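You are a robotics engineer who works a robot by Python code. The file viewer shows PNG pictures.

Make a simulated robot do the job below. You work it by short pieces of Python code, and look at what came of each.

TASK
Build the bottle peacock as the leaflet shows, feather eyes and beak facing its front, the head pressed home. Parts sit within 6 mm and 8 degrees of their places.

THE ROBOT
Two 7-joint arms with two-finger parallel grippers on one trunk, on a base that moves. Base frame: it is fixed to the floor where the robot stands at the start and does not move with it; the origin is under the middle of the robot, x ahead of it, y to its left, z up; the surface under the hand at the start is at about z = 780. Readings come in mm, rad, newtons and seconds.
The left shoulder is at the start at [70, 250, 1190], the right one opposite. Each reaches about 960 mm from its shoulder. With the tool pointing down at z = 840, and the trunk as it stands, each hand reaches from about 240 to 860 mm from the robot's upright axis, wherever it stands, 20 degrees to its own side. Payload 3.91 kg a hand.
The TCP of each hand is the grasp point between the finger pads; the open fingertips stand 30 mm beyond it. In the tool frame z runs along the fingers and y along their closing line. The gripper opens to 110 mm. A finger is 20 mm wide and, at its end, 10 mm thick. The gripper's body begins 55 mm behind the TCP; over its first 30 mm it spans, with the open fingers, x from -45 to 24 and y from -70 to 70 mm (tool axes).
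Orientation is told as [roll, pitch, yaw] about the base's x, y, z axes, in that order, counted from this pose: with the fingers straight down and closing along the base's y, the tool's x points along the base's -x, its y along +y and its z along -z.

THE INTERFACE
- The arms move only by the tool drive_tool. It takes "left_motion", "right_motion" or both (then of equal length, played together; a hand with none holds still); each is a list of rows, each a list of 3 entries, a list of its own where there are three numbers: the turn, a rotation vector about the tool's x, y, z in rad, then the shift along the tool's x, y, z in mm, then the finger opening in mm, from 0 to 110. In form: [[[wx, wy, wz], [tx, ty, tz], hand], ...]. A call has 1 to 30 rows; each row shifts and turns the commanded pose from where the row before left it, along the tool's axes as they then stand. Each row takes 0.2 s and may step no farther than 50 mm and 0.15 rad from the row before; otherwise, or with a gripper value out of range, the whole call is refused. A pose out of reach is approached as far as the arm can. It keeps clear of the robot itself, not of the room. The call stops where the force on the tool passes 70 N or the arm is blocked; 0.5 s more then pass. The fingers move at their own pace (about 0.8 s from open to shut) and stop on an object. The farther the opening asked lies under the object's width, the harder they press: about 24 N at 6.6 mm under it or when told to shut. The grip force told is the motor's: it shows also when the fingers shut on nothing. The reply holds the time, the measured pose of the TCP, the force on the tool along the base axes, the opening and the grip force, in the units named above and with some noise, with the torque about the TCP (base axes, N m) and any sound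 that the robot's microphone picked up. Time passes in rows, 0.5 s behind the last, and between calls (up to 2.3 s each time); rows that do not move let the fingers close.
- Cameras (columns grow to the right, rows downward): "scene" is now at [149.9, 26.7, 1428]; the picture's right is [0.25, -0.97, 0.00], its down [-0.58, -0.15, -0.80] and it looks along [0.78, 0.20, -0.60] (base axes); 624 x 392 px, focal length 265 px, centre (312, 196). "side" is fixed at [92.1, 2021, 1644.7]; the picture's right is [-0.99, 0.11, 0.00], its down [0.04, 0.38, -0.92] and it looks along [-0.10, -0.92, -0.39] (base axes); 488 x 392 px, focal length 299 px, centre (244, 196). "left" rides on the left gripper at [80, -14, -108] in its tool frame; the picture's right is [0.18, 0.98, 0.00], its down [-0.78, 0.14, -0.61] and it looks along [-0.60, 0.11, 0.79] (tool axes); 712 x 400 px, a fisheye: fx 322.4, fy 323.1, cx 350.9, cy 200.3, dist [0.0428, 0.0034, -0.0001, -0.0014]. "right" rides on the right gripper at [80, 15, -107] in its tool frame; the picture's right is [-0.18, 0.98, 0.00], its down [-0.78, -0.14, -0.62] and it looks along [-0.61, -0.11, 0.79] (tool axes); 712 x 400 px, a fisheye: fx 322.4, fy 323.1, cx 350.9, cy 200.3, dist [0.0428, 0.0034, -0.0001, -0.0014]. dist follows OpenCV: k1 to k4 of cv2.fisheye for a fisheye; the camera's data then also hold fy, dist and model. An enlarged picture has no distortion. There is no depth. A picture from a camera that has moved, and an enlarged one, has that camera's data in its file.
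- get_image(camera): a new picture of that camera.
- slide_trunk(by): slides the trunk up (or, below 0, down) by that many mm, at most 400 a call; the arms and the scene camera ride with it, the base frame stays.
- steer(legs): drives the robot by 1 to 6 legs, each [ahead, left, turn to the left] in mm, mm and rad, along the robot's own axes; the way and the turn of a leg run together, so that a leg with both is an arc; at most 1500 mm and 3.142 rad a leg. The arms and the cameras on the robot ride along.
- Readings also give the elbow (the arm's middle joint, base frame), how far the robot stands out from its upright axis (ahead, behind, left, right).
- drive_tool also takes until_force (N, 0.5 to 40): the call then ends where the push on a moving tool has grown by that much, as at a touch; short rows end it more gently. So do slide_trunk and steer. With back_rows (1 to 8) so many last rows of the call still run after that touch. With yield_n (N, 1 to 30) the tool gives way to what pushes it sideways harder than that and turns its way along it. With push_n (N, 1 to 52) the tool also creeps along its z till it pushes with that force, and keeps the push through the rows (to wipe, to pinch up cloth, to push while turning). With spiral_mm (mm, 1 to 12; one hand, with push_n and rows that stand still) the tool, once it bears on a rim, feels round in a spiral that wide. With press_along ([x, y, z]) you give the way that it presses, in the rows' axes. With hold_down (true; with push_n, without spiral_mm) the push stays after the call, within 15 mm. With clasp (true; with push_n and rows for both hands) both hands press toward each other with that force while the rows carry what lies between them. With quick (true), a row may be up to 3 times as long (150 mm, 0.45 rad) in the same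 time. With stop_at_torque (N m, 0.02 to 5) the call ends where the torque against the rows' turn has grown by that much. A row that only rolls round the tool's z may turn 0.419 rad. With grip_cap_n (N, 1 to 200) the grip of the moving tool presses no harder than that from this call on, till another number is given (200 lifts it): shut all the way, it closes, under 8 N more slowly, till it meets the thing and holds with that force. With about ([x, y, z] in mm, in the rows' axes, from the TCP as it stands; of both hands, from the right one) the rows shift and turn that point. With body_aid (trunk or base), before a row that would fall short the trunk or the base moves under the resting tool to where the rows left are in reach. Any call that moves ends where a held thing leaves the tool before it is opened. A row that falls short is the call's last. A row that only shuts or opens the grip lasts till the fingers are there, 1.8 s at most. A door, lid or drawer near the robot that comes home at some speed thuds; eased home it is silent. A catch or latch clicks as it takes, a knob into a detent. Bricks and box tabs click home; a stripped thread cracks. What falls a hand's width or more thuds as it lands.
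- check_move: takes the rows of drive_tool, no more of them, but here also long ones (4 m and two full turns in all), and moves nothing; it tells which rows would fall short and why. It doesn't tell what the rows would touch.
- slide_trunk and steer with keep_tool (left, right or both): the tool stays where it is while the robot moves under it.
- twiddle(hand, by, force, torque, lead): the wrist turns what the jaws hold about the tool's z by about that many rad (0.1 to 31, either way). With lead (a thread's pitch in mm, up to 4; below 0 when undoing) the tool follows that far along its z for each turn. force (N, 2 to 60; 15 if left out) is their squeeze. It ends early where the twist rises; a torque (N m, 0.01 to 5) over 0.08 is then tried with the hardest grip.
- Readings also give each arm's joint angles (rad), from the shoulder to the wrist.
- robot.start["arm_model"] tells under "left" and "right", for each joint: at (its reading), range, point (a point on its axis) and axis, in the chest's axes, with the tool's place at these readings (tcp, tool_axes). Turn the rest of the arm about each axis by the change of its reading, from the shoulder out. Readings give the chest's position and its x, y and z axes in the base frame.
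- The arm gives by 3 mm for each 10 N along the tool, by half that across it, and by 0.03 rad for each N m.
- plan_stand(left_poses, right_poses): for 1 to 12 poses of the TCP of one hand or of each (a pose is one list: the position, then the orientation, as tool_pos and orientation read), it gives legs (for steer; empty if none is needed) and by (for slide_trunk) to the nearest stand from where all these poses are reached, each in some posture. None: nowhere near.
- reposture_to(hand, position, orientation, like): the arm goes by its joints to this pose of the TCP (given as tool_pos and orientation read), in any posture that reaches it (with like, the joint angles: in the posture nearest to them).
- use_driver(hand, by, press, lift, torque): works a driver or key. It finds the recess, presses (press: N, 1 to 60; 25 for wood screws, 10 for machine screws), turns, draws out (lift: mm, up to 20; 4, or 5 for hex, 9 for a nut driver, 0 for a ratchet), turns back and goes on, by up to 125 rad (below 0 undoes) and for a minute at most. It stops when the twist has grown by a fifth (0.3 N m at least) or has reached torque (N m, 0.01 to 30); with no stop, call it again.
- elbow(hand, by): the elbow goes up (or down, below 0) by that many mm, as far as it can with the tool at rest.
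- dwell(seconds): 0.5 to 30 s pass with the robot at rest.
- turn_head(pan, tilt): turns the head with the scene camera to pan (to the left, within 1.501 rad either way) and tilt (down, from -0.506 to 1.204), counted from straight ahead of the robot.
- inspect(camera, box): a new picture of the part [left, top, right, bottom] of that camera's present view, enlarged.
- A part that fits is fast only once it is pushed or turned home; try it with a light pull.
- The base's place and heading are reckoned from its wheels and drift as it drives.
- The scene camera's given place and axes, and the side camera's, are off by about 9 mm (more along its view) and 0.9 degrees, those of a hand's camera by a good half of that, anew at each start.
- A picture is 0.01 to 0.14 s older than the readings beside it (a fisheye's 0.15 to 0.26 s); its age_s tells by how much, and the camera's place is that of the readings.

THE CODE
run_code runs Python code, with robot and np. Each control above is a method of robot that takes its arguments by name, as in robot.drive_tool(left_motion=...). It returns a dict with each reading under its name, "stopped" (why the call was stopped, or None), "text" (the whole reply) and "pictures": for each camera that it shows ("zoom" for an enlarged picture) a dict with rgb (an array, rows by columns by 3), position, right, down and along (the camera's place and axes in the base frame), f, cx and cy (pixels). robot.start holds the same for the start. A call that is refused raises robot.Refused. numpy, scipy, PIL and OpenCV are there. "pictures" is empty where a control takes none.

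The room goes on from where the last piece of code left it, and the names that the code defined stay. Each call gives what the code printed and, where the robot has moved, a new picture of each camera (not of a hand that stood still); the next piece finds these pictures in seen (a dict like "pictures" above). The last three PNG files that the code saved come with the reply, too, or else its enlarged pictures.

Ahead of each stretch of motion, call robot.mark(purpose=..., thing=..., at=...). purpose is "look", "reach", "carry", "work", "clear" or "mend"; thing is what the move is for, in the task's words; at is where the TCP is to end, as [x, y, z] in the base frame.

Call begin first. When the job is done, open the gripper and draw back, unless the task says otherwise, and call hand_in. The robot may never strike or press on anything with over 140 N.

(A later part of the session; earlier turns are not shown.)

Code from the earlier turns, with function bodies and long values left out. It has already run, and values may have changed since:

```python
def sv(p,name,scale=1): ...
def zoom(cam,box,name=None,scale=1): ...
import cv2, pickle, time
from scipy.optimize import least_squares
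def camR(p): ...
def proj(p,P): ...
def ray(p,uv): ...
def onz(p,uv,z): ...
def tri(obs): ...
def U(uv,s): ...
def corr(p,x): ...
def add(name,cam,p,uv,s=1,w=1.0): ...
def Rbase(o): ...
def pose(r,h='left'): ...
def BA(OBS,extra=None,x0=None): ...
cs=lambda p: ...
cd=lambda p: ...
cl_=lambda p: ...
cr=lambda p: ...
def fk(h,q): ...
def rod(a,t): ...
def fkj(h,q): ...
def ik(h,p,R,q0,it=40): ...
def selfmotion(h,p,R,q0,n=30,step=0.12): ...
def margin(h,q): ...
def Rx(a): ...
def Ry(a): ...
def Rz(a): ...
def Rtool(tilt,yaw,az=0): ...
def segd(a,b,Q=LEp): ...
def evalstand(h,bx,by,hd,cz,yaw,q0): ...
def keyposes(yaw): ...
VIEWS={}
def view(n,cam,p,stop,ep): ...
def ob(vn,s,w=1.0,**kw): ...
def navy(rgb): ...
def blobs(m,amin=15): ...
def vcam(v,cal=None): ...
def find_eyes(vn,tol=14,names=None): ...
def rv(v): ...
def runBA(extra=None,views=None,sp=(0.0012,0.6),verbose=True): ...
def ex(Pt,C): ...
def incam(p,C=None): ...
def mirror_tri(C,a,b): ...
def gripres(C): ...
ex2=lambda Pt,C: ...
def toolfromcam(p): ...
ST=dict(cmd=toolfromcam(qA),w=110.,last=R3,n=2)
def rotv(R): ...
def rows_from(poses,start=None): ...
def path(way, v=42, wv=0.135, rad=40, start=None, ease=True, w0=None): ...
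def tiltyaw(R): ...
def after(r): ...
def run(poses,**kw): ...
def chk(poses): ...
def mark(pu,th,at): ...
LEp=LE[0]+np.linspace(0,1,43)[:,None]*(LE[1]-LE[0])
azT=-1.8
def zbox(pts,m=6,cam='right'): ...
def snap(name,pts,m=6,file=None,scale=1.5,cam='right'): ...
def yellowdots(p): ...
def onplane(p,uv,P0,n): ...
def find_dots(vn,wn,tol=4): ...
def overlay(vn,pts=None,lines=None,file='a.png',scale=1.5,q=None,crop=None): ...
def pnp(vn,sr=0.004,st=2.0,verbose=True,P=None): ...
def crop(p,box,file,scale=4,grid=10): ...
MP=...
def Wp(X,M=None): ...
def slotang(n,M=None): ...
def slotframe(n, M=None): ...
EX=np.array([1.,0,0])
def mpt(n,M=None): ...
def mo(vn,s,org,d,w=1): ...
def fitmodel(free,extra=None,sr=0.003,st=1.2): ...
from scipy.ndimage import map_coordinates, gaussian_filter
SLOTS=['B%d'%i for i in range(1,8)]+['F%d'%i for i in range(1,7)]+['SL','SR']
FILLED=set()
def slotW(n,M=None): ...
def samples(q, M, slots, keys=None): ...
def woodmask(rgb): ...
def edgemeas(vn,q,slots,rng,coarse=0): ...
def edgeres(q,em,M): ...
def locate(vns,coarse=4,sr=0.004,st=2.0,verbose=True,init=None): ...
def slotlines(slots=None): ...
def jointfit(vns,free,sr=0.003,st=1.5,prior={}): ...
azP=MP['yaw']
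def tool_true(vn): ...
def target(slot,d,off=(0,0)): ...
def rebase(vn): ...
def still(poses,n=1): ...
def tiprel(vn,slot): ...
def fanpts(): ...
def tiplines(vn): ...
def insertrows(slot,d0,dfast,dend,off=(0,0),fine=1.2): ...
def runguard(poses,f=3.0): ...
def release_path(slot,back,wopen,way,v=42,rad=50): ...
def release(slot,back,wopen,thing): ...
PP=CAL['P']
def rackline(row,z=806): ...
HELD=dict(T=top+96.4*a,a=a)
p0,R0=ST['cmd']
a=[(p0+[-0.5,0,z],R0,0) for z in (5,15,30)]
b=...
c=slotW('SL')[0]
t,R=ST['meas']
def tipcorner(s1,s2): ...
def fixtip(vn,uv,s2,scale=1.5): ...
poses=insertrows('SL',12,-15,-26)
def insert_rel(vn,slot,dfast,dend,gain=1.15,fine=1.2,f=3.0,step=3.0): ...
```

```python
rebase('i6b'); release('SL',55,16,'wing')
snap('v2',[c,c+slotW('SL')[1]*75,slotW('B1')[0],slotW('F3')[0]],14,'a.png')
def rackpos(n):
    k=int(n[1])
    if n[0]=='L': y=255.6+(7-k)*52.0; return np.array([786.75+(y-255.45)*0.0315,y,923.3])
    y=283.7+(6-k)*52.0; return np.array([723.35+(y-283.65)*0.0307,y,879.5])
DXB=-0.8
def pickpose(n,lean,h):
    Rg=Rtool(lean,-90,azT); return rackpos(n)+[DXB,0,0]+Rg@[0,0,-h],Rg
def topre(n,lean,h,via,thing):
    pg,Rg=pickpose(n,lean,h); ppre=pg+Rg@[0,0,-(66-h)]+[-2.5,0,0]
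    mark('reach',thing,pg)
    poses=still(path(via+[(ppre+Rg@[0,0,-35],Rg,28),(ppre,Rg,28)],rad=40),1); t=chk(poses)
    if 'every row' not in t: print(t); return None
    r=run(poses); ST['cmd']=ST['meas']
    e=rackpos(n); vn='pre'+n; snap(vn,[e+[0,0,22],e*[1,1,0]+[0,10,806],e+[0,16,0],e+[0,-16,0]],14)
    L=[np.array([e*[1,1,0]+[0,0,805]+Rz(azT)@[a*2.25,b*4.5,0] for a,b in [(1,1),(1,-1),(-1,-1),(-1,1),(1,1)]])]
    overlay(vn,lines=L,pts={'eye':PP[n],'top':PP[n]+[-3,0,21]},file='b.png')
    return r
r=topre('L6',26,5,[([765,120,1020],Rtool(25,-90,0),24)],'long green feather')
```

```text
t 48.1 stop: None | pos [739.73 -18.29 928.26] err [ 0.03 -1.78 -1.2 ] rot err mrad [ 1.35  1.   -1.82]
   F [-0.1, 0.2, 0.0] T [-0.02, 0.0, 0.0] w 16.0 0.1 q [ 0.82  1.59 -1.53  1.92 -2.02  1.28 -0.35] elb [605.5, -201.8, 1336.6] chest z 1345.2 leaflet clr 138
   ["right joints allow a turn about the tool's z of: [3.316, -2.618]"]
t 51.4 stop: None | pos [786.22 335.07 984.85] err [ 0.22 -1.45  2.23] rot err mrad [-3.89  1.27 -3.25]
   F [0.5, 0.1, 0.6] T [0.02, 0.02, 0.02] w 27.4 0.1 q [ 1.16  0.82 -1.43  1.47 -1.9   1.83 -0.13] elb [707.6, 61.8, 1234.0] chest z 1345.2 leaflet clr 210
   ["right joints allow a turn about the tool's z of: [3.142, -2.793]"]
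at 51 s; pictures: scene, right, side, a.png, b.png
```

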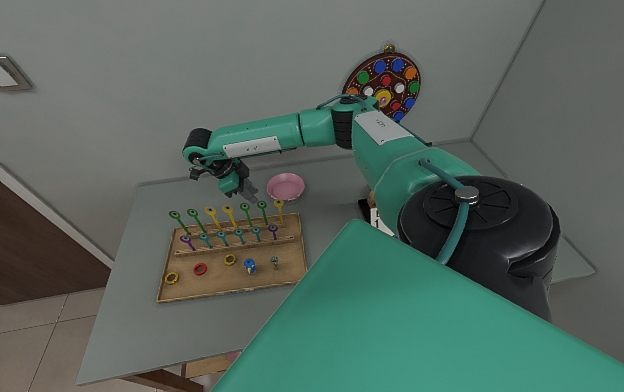

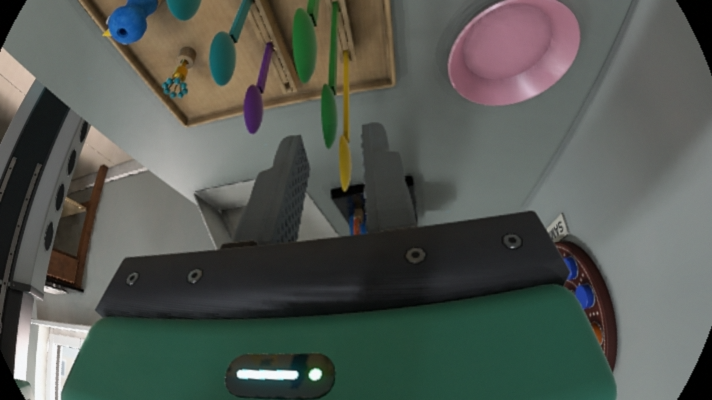

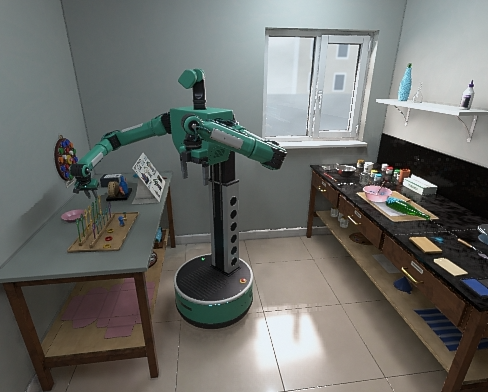

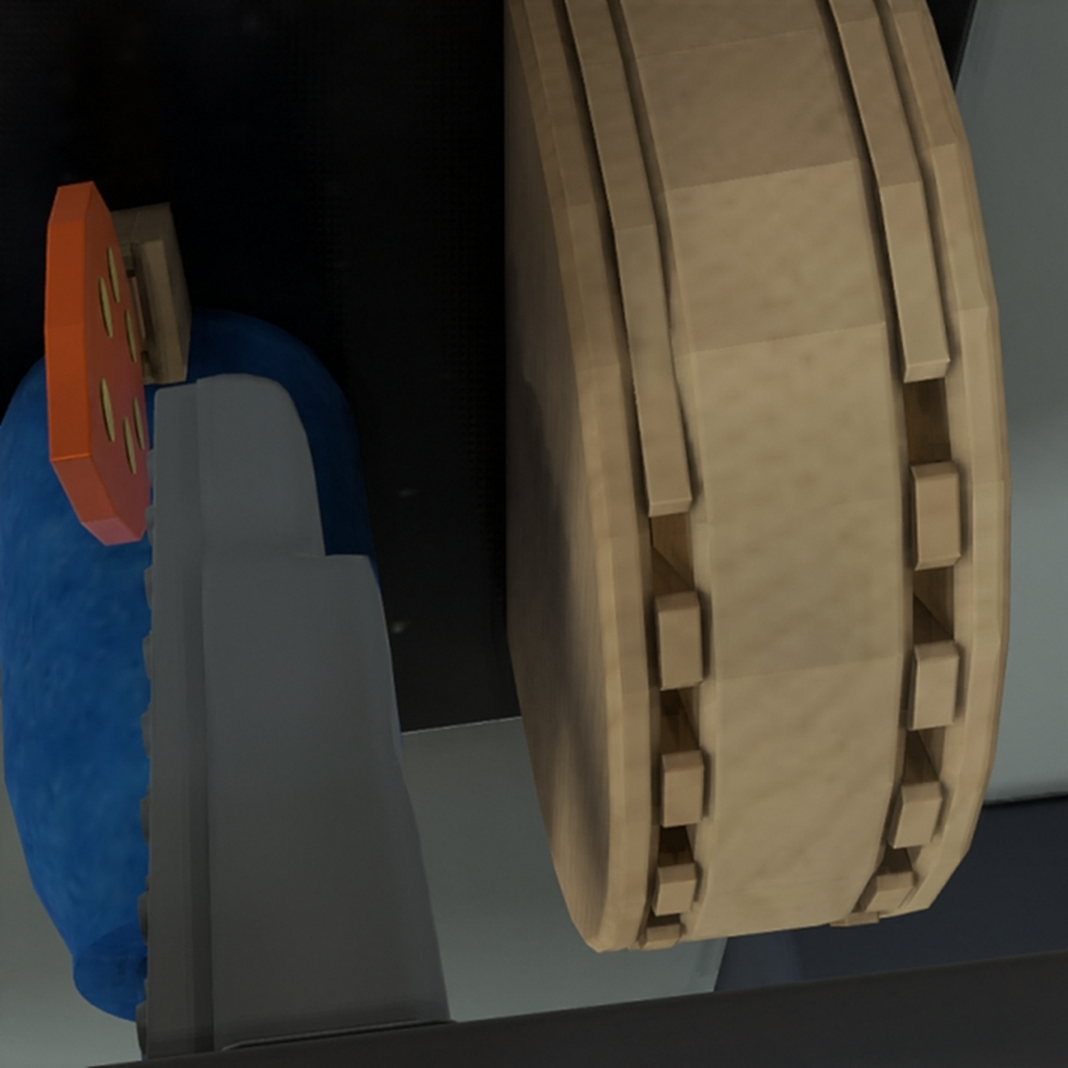

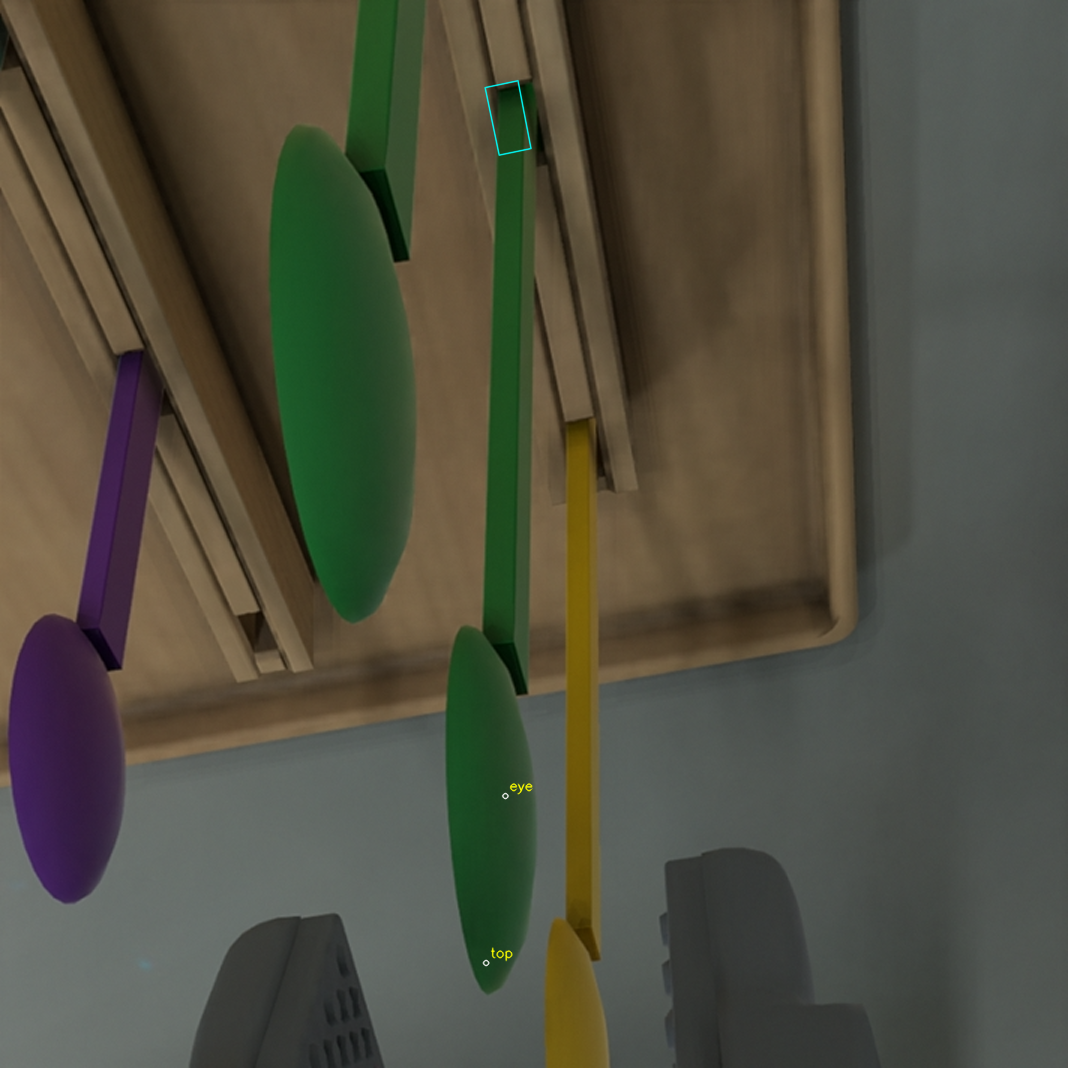

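```python
DXB=0.0
LEN={'L':138.5,'s':94.7}
def grasp(n,lean,h,dx=0,dy=0):
    pg,Rg=pickpose(n,lean,h); pg=pg+[dx,dy,0]
    poses=path([(pg+Rg@[0,0,-12]+[-1,0,0],Rg,24),(pg,Rg,20)],v=20,rad=8)+[(pg,Rg,0)]
    r=run(poses); t,R=ST['meas']; ST['cmd']=ST['meas']
    tipw=rackpos(n)+[dx,dy,-LEN[n[0]]]
    HELD.clear(); HELD.update(T=R.T@(tipw-t),a=R.T@[0,0,-1.],n=n); HELD['T'][1]=0; HELD['a'][1]=0; print('held',HELD, 'y off',(R.T@(tipw-t))[1])
    return r
r=grasp('L6',20,5,1.3)
t,R=ST['meas']; snap('g4',[t+R@[0,0,-10],t+R@HELD['T'],t+R@[20,0,20]],10); overlay('g4',lines=tiplines('g4'),file='a.png')
snap('g4s',[t+[0,0,40],t+[0,0,-140],t+[-70,0,-100]],6,'b.png',2,'scene')
```

```text
t 53.3 stop: None | pos [791.42 310.32 925.11] err [ 1.67  1.01 -2.89] rot err mrad [ 0.15  1.64 -3.28]
   F [0.2, 0.4, 0.4] T [0.0, 0.0, -0.03] w 5.1 23.8 q [ 1.06  0.88 -1.42  1.48 -1.93  1.64 -0.17] elb [701.4, 27.9, 1212.6] chest z 1341.1 leaflet clr 187
   ["right joints allow a turn about the tool's z of: [3.316, -2.793]"]
held {'T': array([ 45.37,   0.  , 132.8 ]), 'a': array([0.34, 0.  , 0.94]), 'n': 'L6'} y off -1.396058869555827
at 53 s; pictures: scene, right, side, a.png, b.png
```

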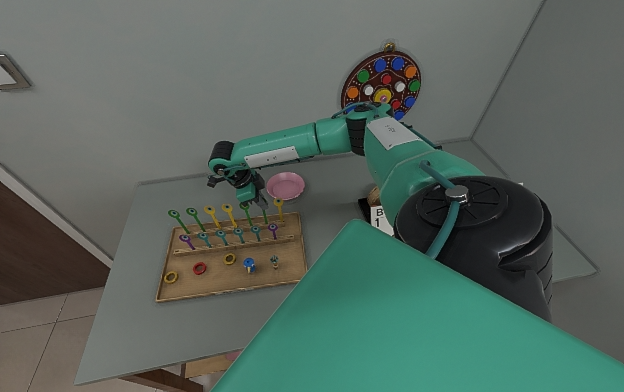

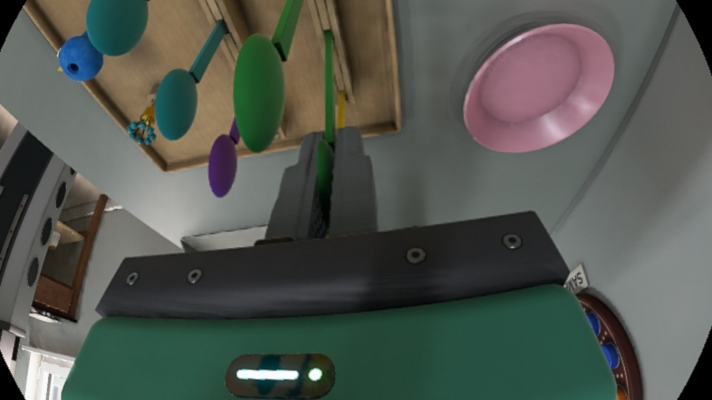

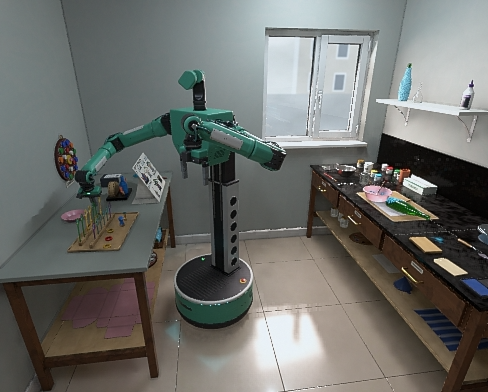

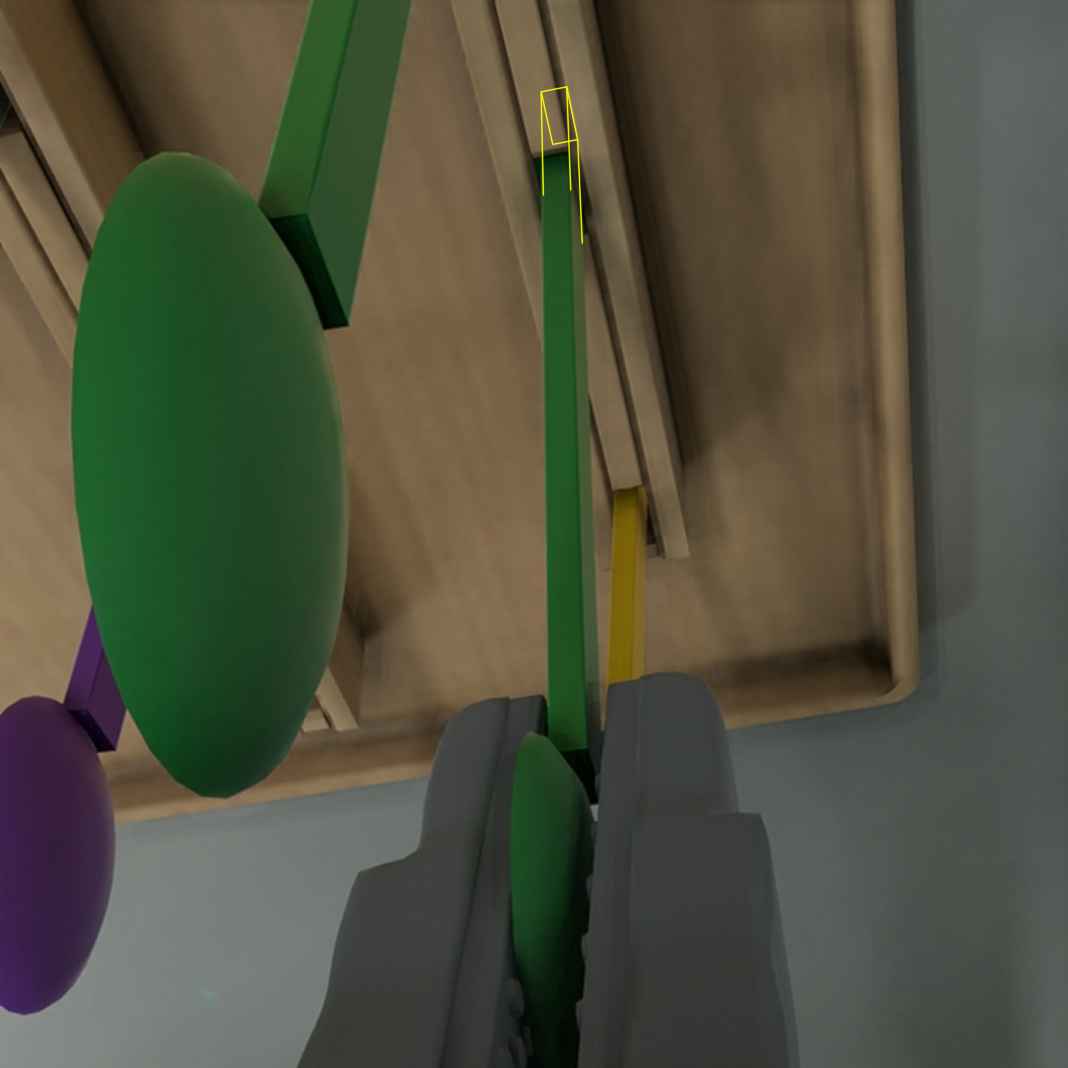

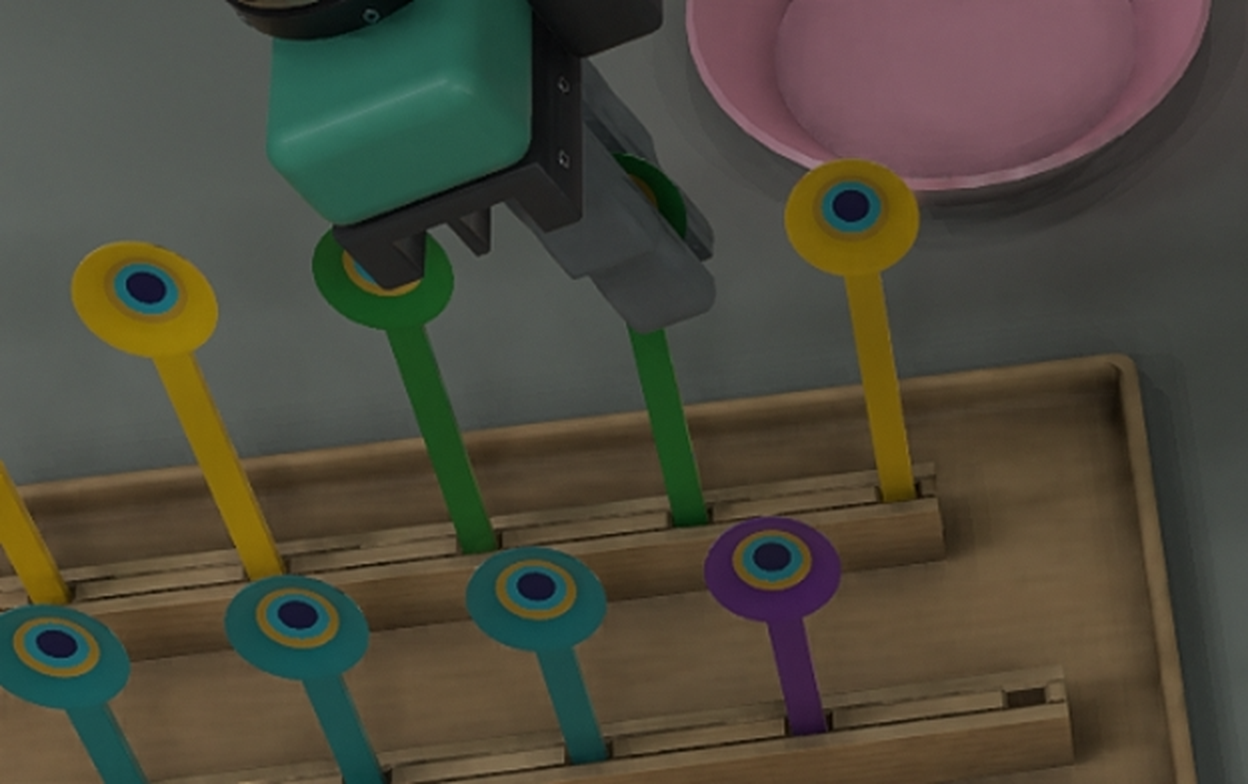

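```python
INRACK={'L%d'%i for i in range(1,8)}|{'s%d'%i for i in range(1,7)}; INRACK.discard('L6')
DEPTH={'B':33.,'F':33.}
def featherpts(tip,u,wd,L):
    P=[tip+u*s_ for s_ in np.arange(20,L-18,6.)]
    for a in np.linspace(0,2*np.pi,24,endpoint=False): P.append(tip+u*(L+22*np.cos(a))+wd*15*np.sin(a))
    P.append(tip+u*L); return np.array(P)
def obstacles(skip=()):
    O={}
    for n in INRACK:
        if n not in skip: O[n]=featherpts(rackpos(n)-[0,0,LEN[n[0]]],np.array([-0.043,0,0.999]),np.array([0,1.,0]),LEN[n[0]])
    for s_ in FILLED:
        if s_ in skip: continue
        c,u,wd,ex_=slotW(s_)
        if s_[0]=='S': O[s_]=np.array([c+u*a+wd*b*k for a,b in [(6,4),(15,12),(30,18),(46,16),(61,9),(76,0)] for k in(-1,0,1)])
        else: O[s_]=featherpts(c-u*DEPTH[s_[0]],u,wd,LEN['L' if s_[0]=='B' else 's'])
    O['fan']=Wp([[x,70*np.sin(a),MP['zc']+70*np.cos(a)] for x in np.arange(52,93,8) for a in np.linspace(-1.57,1.57,36)])
    O['bottle']=Wp([[r_*np.cos(a),r_*np.sin(a),z] for r_,z in [(11,926),(11,912),(20,892),(27,870),(27,840)] for a in np.linspace(0,6.28,20)])
    O['leaflet']=LEp
    return O
def boxd(Q,lo,hi): return np.linalg.norm(np.maximum(np.maximum(np.array(lo)-Q,Q-np.array(hi)),0),axis=1).min()
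def clearance(poses,held=True,skip=(),start=None,show=4,extraO=None):
    O=obstacles(skip); O.update(extraO or {}); seq=[(*(start or ST['cmd']),ST['w'])]+list(poses); best={}
    for i,(A,B) in enumerate(zip(seq[:-1],seq[1:])):
        for f in (0.25,0.5,0.75,1):
            p=A[0]+f*(B[0]-A[0]); R=A[1]@rv(f*rotv(A[1].T@B[1])); w=max(A[2],B[2],5)/2
            bx={'tip+':([-10,w,5],[10,w+10.5,30]),'tip-':([-10,-w-10.5,5],[10,-w,30]),'fin+':([-11,w,-55],[11,w+15,5]),'fin-':([-11,-w-15,-55],[11,-w,5]),'body':([-24,-58,-105],[24,58,-55]),'motor':([-45,-22,-105],[-24,22,-62]),'cam':([62,-5,-135],[105,38,-90]),'wrist':([-50,-50,-240],[50,50,-105])}
            for k,Q in O.items():
                q=(Q-p)@R
                if np.linalg.norm(q,axis=1).min()>330: continue
                for b,(lo,hi) in bx.items():
                    d=boxd(q,lo,hi)
                    if d<best.get((b,k),(1e9,))[0]: best[(b,k)]=(d,i)
                if held:
                    a=HELD['a']/np.linalg.norm(HELD['a']); Rf=np.c_[np.cross([0,1,0],a),[0,1,0],a]; qq=(q-HELD['T'])@Rf; L=LEN[HELD['n'][0]]
                    d=min(boxd(qq,[-3.5,-1.75,-L],[3.5,1.75,0]),boxd(qq,[-15,-3,-L-22],[15,3,-L+22]))
                    if d<best.get(('part',k),(1e9,))[0]: best[('part',k)]=(d,i)
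    out=sorted((round(float(d),1),k,i) for k,(d,i) in best.items())[:show]; print('clearance',out); return out[0][0]
def tp(tip,tilt,az):
    u=Rz(az)@[0,np.sin(np.radians(tilt)),np.cos(np.radians(tilt))]; ex_=Rz(az)@EX
    a=HELD['a']/np.linalg.norm(HELD['a']); y=np.array([0,1.,0]); y=y-a*(a@y); y/=np.linalg.norm(y)
    R=np.c_[-u,ex_,np.cross(-u,ex_)]@np.c_[a,y,np.cross(a,y)].T
    return np.array(tip,float)-R@HELD['T'],R
def carry(slot,via,d0=12,thing='feather'):
    p0,R0=ST['cmd']; a=[(p0+[0,0,z],R0,0) for z in (5,15,32)]
    b=path([(p,R,0) for p,R in via]+[(*target(slot,45),0),(*target(slot,d0),0)],start=a[-1][:2],v=40,rad=35)
    poses=still(a+b,2); print(len(poses)); cl=clearance(poses); t=chk(poses) if len(poses)<=30 else 'too long'
    if 'every row' not in t or cl<4: print('NOT RUN',t); return None
    mark('carry',thing,target(slot,-DEPTH[slot[0]])[0]); return run(poses)
def near(slot):
    k=int(slot[1]); c=[s_ for s_ in SLOTS if s_[0]!='S' and abs(slotang(s_)-slotang(slot))<36]
    return [slotW(s_)[0] for s_ in c]
def look(slot,tag,tipfit=False):
    c=slotW(slot)[0]; t,R=ST['meas']
    snap(tag,[c,t+R@HELD['T']],22); snap(tag+'b',near(slot),10); locate([tag+'b'])
    return tag
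p0,R0=ST['cmd']; tip0=p0+R0@HELD['T']
r=carry('B7',[tp(tip0+[2,0,185],0,azT),tp([828,-130,950],-35,azP)],thing='long green feather')
if r:
    look('B7','j1'); tiprel('j1','B7'); overlay('j1',lines=slotlines(['B7','F6'])+tiplines('j1'),file='a.png'); overlay('j1b',lines=slotlines(),file='b.png')
```

```text
27
clearance [(10.5, ('part', 'fan'), 24), (20.2, ('fin-', 'L5'), 0), (20.4, ('tip-', 'L7'), 2), (22.5, ('part', 'L5'), 2)]
t 60.9 stop: None | pos [ 841.51 -306.    960.27] err [ 3.96 -3.02  2.3 ] rot err mrad [ 3.9  -0.15  3.04]
   F [-0.5, -0.1, 0.6] T [-0.01, -0.02, -0.04] w 5.1 23.6 q [ 1.21  1.58 -2.55  0.64  0.14  1.34 -2.45] elb [598.8, -207.1, 1322.9] chest z 1340.3 leaflet clr 201
   ["right joints allow a turn about the tool's z of: [5.411, -0.524]"]
['j1b'] n 26 rms px 0.77 med 0.34 corr [ 1.27 -0.75  1.35] [ 0.36 -0.17  1.44]
B7 tip: out 14.86  width -0.56  thick 3.83 | axis err deg: width 0.29 thick -0.07 twist 0.05
at 61 s; pictures: scene, right, side, a.png, b.png
```

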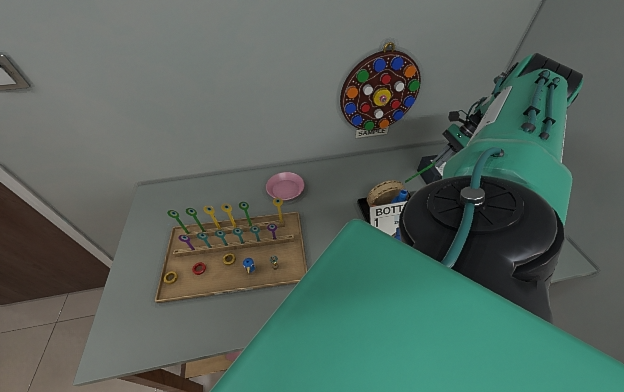

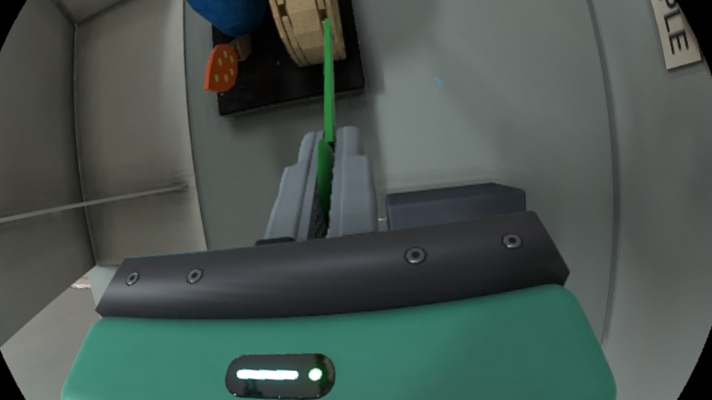

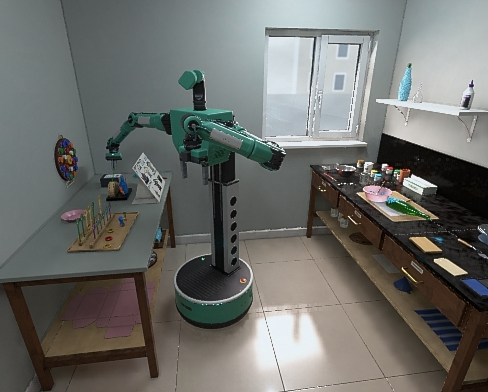

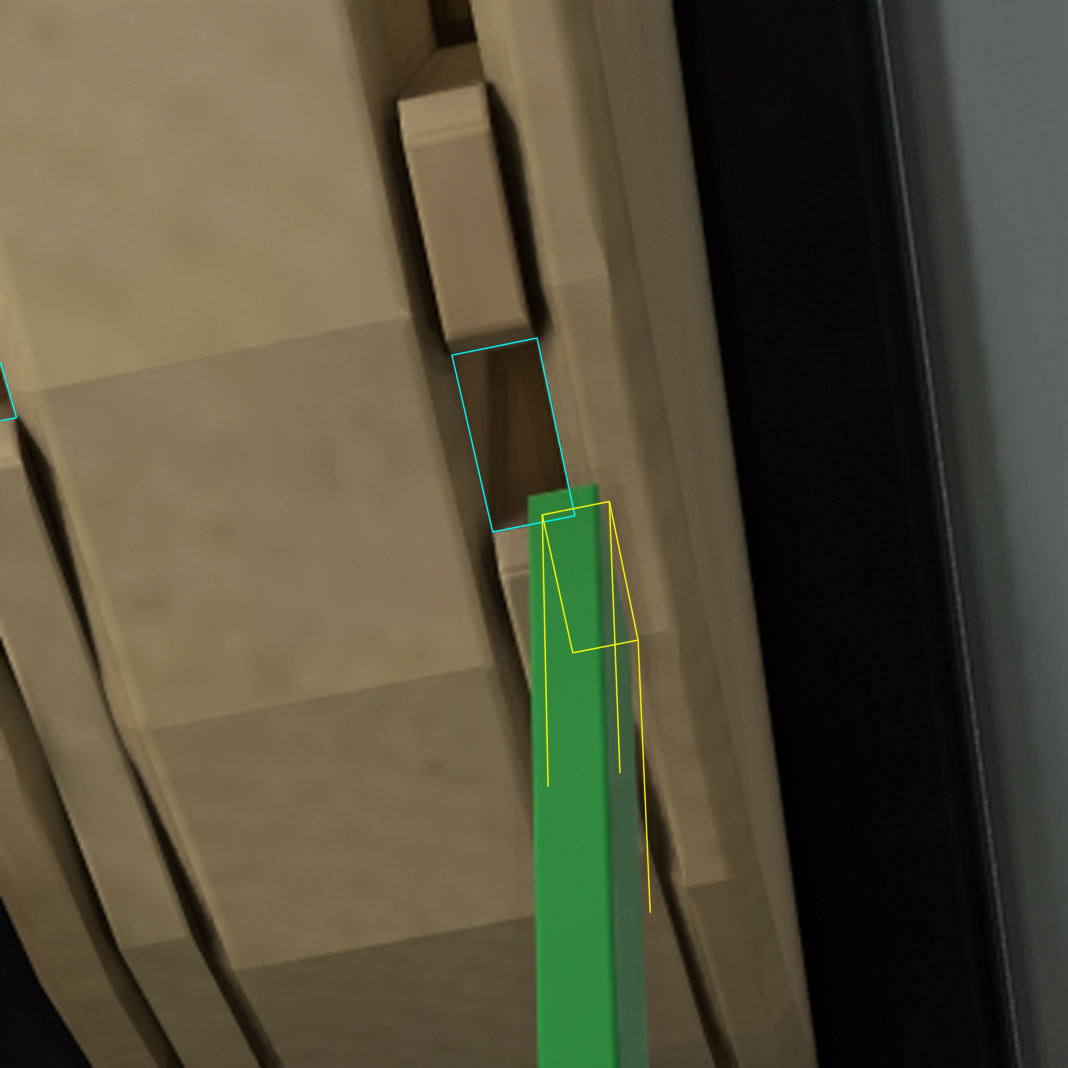

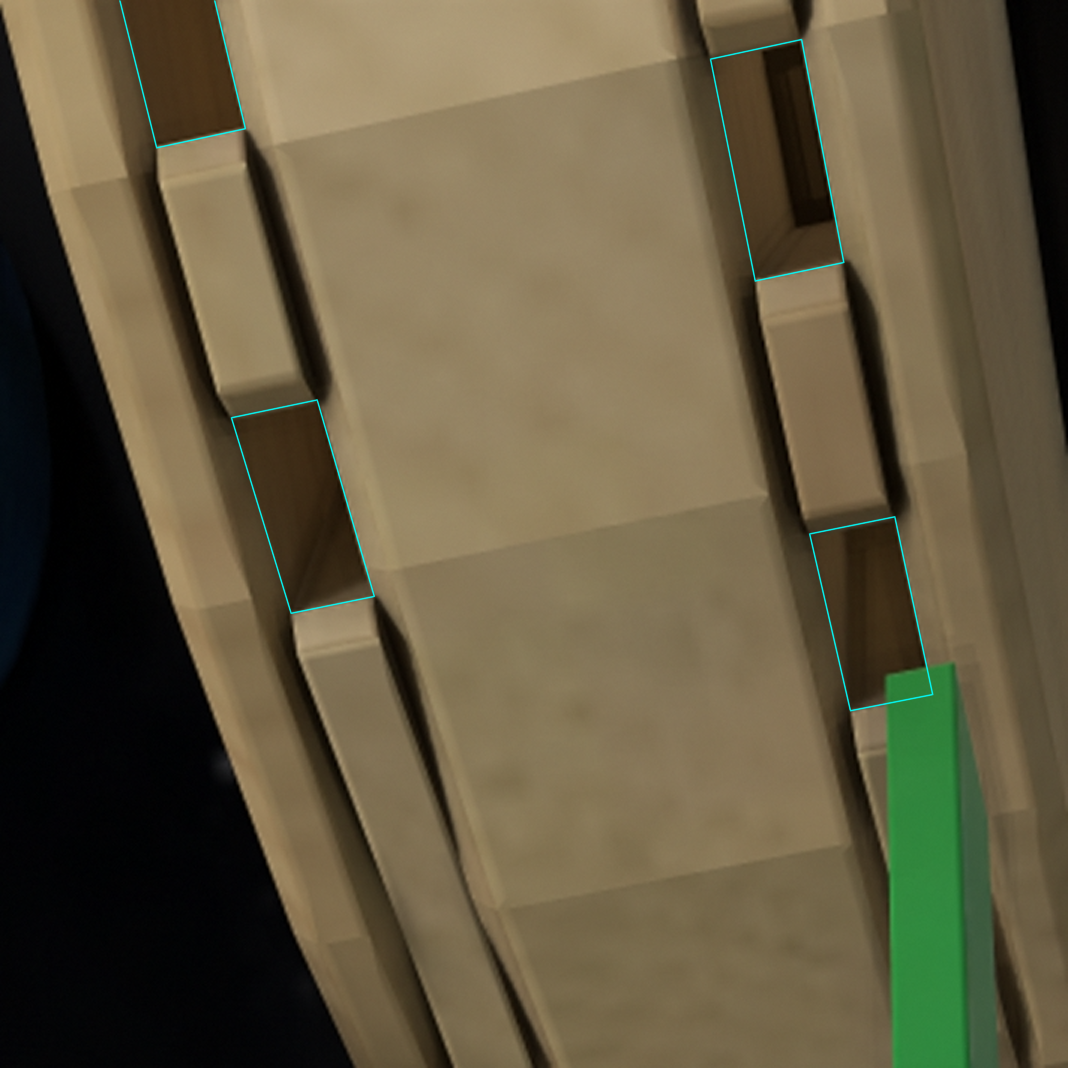

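```python
def autotip(vn,apply=True):
    p=VIEWS[vn]['p']; qi=incam(p); A=cv2.GaussianBlur(p['rgb'],(0,0),0.8).astype(float); Ch=A/(A.sum(2,keepdims=True)+6)
    a=HELD['a']/np.linalg.norm(HELD['a']); y=np.array([0,1.,0]); wv=np.cross(y,a)
    hsv=cv2.cvtColor(A.astype(np.uint8),cv2.COLOR_RGB2HSV).astype(float); H,S_=hsv[...,0]*2,hsv[...,1]/255
    col=COL[HELD['n']]
    m={'green':(H>90)&(H<160)&(S_>0.35),'teal':(H>160)&(H<205)&(S_>0.3),'purple':(H>255)&(H<320)&(S_>0.25),'yellow':(H>40)&(H<62)&(S_>0.70)}[col]&(hsv[...,2]>25)
    m=cv2.morphologyEx(m.astype(np.uint8),cv2.MORPH_OPEN,np.ones((5,5))); n,lab=cv2.connectedComponents(m)
    seeds=proj(qi,[HELD['T']+3.5*wv-a*k+y*j for k in (20,30,40,50) for j in (-1,0,1)]).round().astype(int)
    ls=[lab[v,u] for u,v in seeds if 0<=u<712 and 0<=v<712 and lab[v,u]>0]
    if not ls: print('no stem found'); return None
    M=gaussian_filter((lab==np.bincount(ls).argmax()).astype(float),1.0)
    def edgepts(T):
        c=T+3.5*wv
        return np.array([c-1.75*y-a*k for k in (4,7,10,14,18)]+[c+y*j for j in (-0.9,0,0.9)]),np.array([-y]*5+[a]*3)
    T=HELD['T'].copy()
    # coarse: topmost part of the mask
    vs,us=np.nonzero(M>0.5); top=vs<vs.min()+14; uv=np.array([us[top].mean(),vs.min()+4.]); c=T+3.5*wv; T=T+onplane(qi,uv,c,a)-c
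    for it in range(3):
        X,N=edgepts(T); uv=proj(qi,X); tg=proj(qi,X+0.1*np.array([a]*5+[y]*3))-uv; tg/=np.linalg.norm(tg,axis=1)[:,None]; nn=np.c_[-tg[:,1],tg[:,0]]; nn*=np.sign(((proj(qi,X+0.1*N)-uv)*nn).sum(1))[:,None]
        t=np.arange(-14,14.01,0.25); Pp=uv[:,None]+t[None,:,None]*nn[:,None]; pr=map_coordinates(M,[Pp[...,1],Pp[...,0]],order=1)
        d=np.array([t[np.where(r_>0.5)[0].max()] if (r_>0.5).any() else -14 for r_ in pr]); meas=uv+d[:,None]*nn
        s=least_squares(lambda x:((proj(qi,edgepts(T+x[0]*wv+x[1]*y)[0])-meas)*nn).sum(1),[0,0],loss='soft_l1'); T=T+s.x[0]*wv+s.x[1]*y
    print('tip shift w %.2f y %.2f, fit px'%((T-HELD['T'])@wv,(T-HELD['T'])@y),np.abs(s.fun).max().round(1))
    if apply: HELD['T']=T
    return T
COL=dict(L1='green',L2='green',L3='yellow',L4='yellow',L5='green',L6='green',L7='yellow',s1='purple',s2='teal',s3='teal',s4='teal',s5='teal',s6='purple')
autotip('j1')
def approach(vn,slot,d1=3.0,gain=1.0):
    rel=tiprel(vn,slot); rebase(vn); p0,R0=ST['cmd']; c,u,wd,ex_=slotW(slot); lat=-gain*(rel[1]*wd+rel[2]*ex_); dd=(d1-rel[0])*u
    return run([(p0+0.8*lat+0.35*dd,R0,0),(p0+lat+0.8*dd,R0,0),(p0+lat+dd,R0,0),(p0+lat+dd,R0,0)])
mark('work','long green feather',target('B7',-33)[0])
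approach('j1','B7'); look('B7','j2'); autotip('j2'); tiprel('j2','B7'); overlay('j2',lines=slotlines(['B7','F6'])+tiplines('j2'),file='a.png')
```

```text
tip shift w 1.01 y -0.54, fit px 0.3
B7 tip: out 14.87  width 0.46  thick 3.29 | axis err deg: width 0.29 thick -0.07 twist 0.05
t 61.8 stop: None | pos [ 838.65 -295.71  949.68] err [ 0.62  1.34 -1.3 ] rot err mrad [-1.97 -0.62  2.29]
   F [-0.7, 0.5, -0.6] T [0.06, 0.0, 0.02] w 5.1 24.0 q [ 1.23  1.6  -2.52  0.7   0.09  1.3  -2.44] elb [595.5, -209.3, 1326.6] chest z 1340.3 leaflet clr 195
   ["right joints allow a turn about the tool's z of: [5.411, -0.524]"]
['j2b'] n 22 rms px 0.87 med 0.55 corr [ 1.56 -1.03  1.35] [-0.46  1.67 -0.98]
tip shift w -0.04 y -0.01, fit px 0.7
B7 tip: out 2.90  width -0.12  thick -0.08 | axis err deg: width 0.27 thick -0.11 twist 0.07
at 62 s; pictures: scene, right, side, a.png
```

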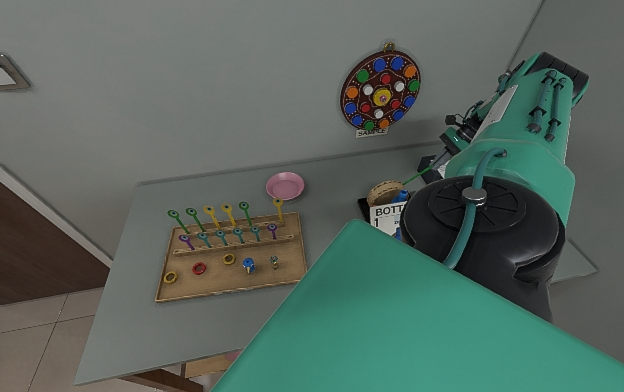

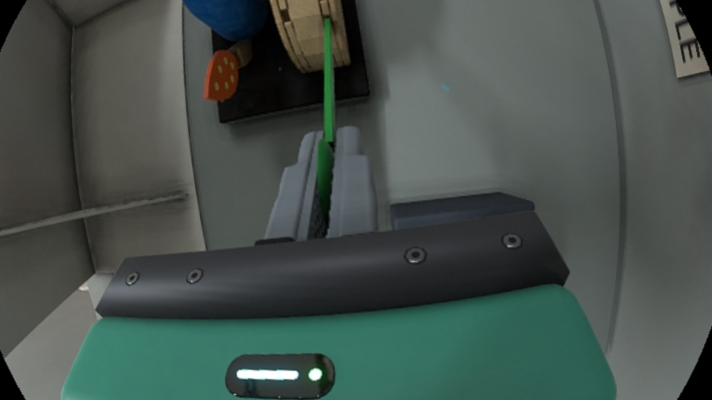

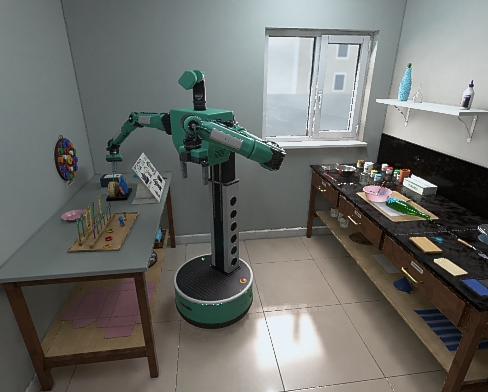

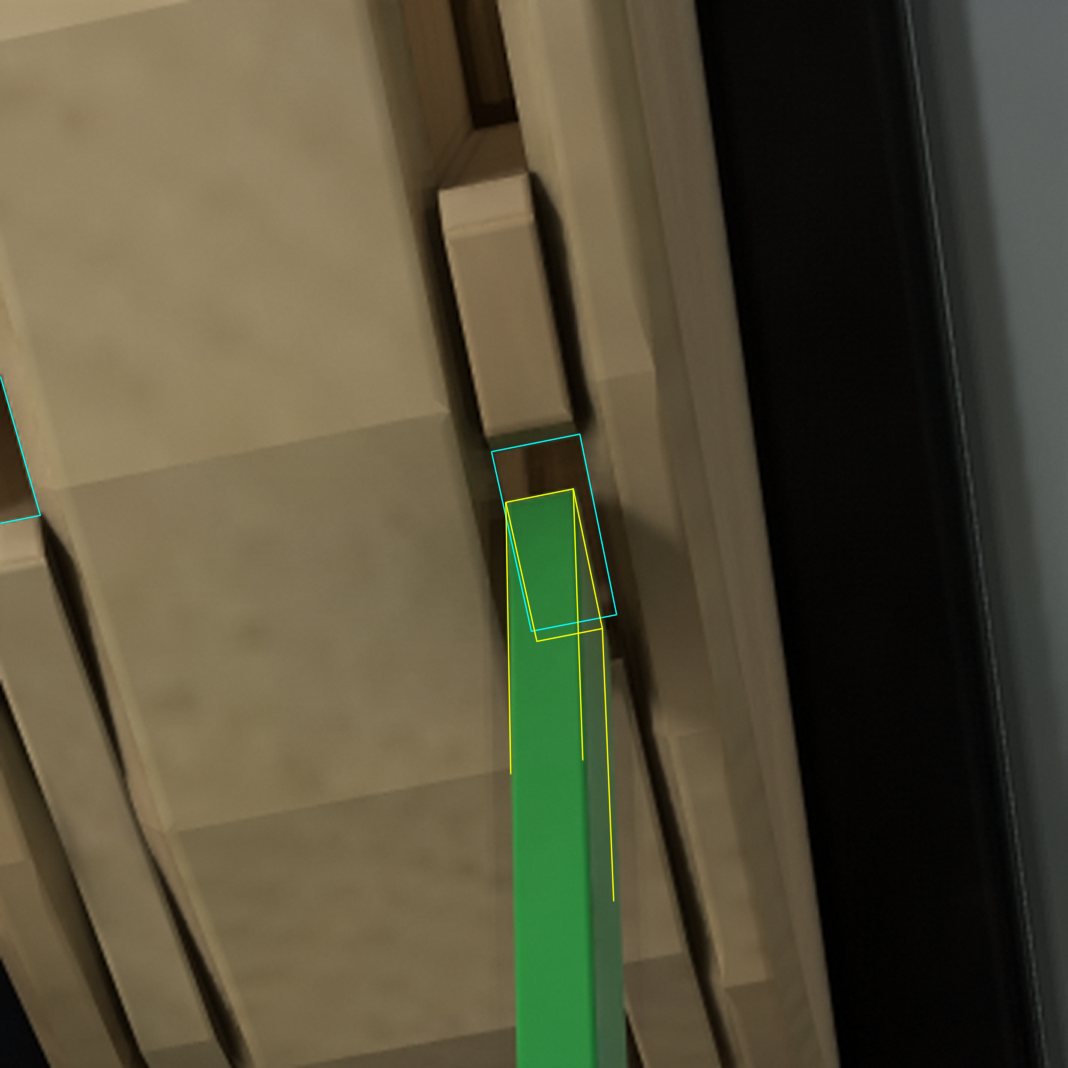

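```python
def insert_rel(vn,slot,dfast,dend,gain=1.1,fine=1.2,f=3.0,step=3.0):
    rel=tiprel(vn,slot); rebase(vn); p0,R0=ST['cmd']; c,u,wd,ex_=slotW(slot)
    lat=-gain*(rel[1]*wd+rel[2]*ex_); d=rel[0]; big=np.hypot(rel[1],rel[2])>0.5
    if d>1.2: ds=[d-0.7]+([d-1.4] if big else [])
    elif d>-2: ds=[d+0.6,d+0.6]
    else: ds=[d-0.5]
    d=ds[-1]
    while d>-3: d-=2; ds.append(d)
    while d>dfast+0.01: d=max(d-step,dfast); ds.append(d)
    while d>dend: d-=fine; ds.append(d)
    return runguard([(p0+lat+(d-rel[0])*u,R0,0) for d in ds],f)
r=insert_rel('j2','B7',-18,-42,fine=1.3)
FILLED.add('B7'); look('B7','j3'); tiprel('j3','B7'); overlay('j3b',lines=slotlines()+tiplines('j3'),file='a.png')
```

```text
B7 tip: out 2.90  width -0.12  thick -0.08 | axis err deg: width 0.27 thick -0.11 twist 0.07
t 64.4 stop: stopped in row 10 (right hand): the force on the tool changed by as much as was asked; the commanded pose now lies on the row's line, as far along as the tool got | pos [ 835.45 -280.22  936.77] err [ -1.26 -18.76  14.43] rot err mrad [ 4.61 -2.79 -4.13]
   F [0.2, -0.2, -0.5] T [0.01, -0.03, -0.06] w 5.1 24.0 q [ 1.21  1.59 -2.52  0.74  0.12  1.24 -2.45] elb [598.3, -210.4, 1326.5] chest z 1343.7 leaflet clr 190
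   ["right joints allow a turn about the tool's z of: [5.411, -0.524]", "stopped in row 10 (right hand): the force on the tool changed by as much as was asked; the commanded pose now lies on the row's line, as far along as the tool got"]
['j3b'] n 26 rms px 0.78 med 0.43 corr [2.28 0.51 1.79] [0.18 1.02 0.19]
B7 tip: out -18.57  width -0.17  thick -0.86 | axis err deg: width 0.64 thick 0.31 twist 0.03
at 64 s; pictures: scene, right, side, a.png
```

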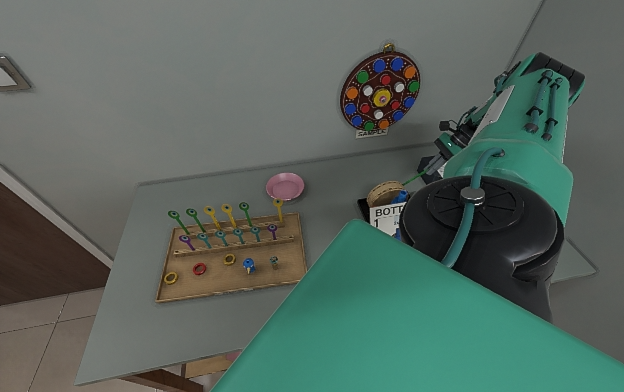

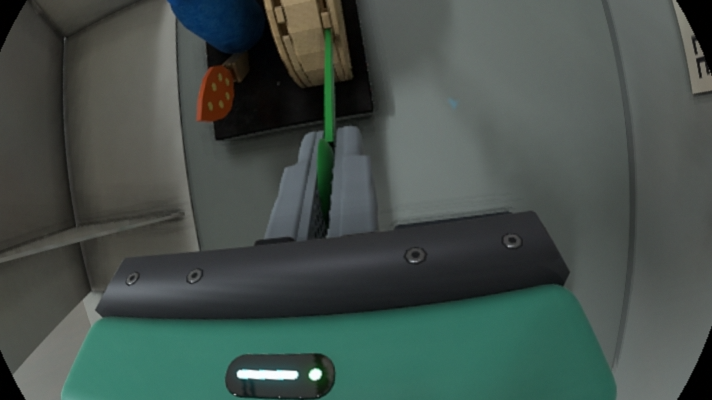

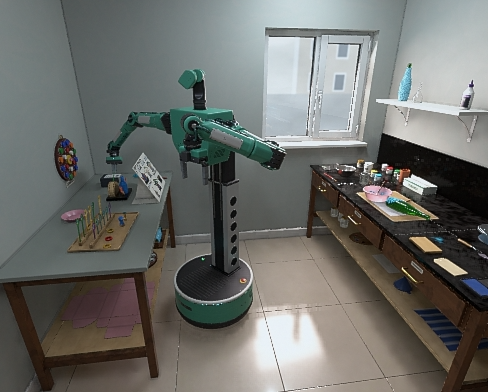

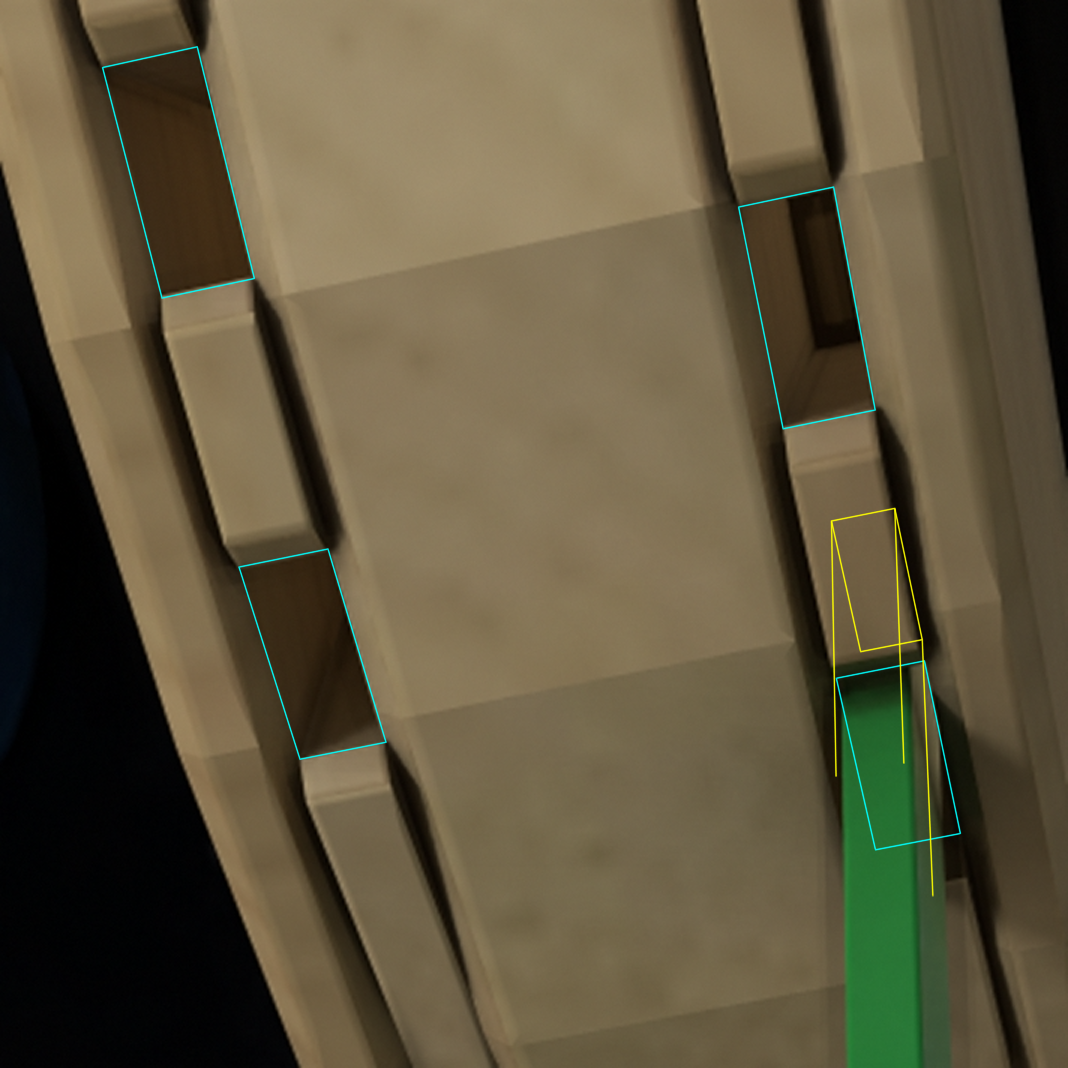

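```python
def bottomdepth(vn,slot,uv,sx,sw):
    q=vcam(VIEWS[vn]); c,u,wd,ex_=slotW(slot)
    for nm,P0,n in [('x',c+sx*2.25*ex_,ex_),('w',c+sw*4.5*wd,wd)]:
        X=onplane(q,uv,P0,n)-c; print(vn,slot,nm,'depth %.1f w %.2f t %.2f'%(-X@u,X@wd,X@ex_))
bottomdepth('j3b','B6',U((815,349),1.5),-1,-1)
bottomdepth('j1b','B6',U((797,227),1.5),-1,-1)
bottomdepth('n1','F1',U((160,457),4)+(390,150),1,1)
bottomdepth('n1','F2',U((203,831),4)+(390,150),1,-1)
```

```text
j3b B6 x depth 26.3 w -4.38 t -2.25
j3b B6 w depth 27.4 w -4.50 t -2.35
j1b B6 x depth 27.0 w -4.49 t -2.25
j1b B6 w depth 27.2 w -4.50 t -2.27
n1 F1 x depth 25.8 w 4.35 t 2.25
n1 F1 w depth 26.7 w 4.50 t 2.34
n1 F2 x depth 26.0 w -4.33 t 2.25
n1 F2 w depth 26.9 w -4.50 t 2.34
at 64 s; pictures: none, as the robot has not moved
```

```python
DEPTH={'B':26.7,'F':26.7}
r=insert_rel('j3','B7',-22,-31,gain=0.8,f=4.5)
look('B7','j4'); tiprel('j4','B7'); overlay('j4b',lines=slotlines()+tiplines('j4'),file='a.png')
```

```text
B7 tip: out -18.57  width -0.17  thick -0.86 | axis err deg: width 0.64 thick 0.31 twist 0.03
t 66.4 stop: stopped in row 8 (right hand): the force on the tool changed by as much as was asked; the commanded pose now lies on the row's line, as far along as the tool got | pos [ 837.04 -276.48  935.29] err [ 1.15 -5.74  6.72] rot err mrad [-9.93  2.54 10.02]
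   F [0.8, -0.8, 1.3] T [0.0, -0.08, -0.11] w 5.1 24.1 q [ 1.22  1.59 -2.5   0.76  0.08  1.23 -2.44] elb [595.8, -210.4, 1328.6] chest z 1343.7 leaflet clr 190
   ["right joints allow a turn about the tool's z of: [5.411, -0.524]", "stopped in row 8 (right hand): the force on the tool changed by as much as was asked; the commanded pose now lies on the row's line, as far along as the tool got"]
['j4b'] n 25 rms px 0.79 med 0.44 corr [ 3.91 -0.48  2.15] [-0.4   0.89  1.08]
B7 tip: out -23.14  width -0.31  thick -0.89 | axis err deg: width 0.29 thick -0.12 twist 0.18
at 66 s; pictures: scene, right, side, a.png
```

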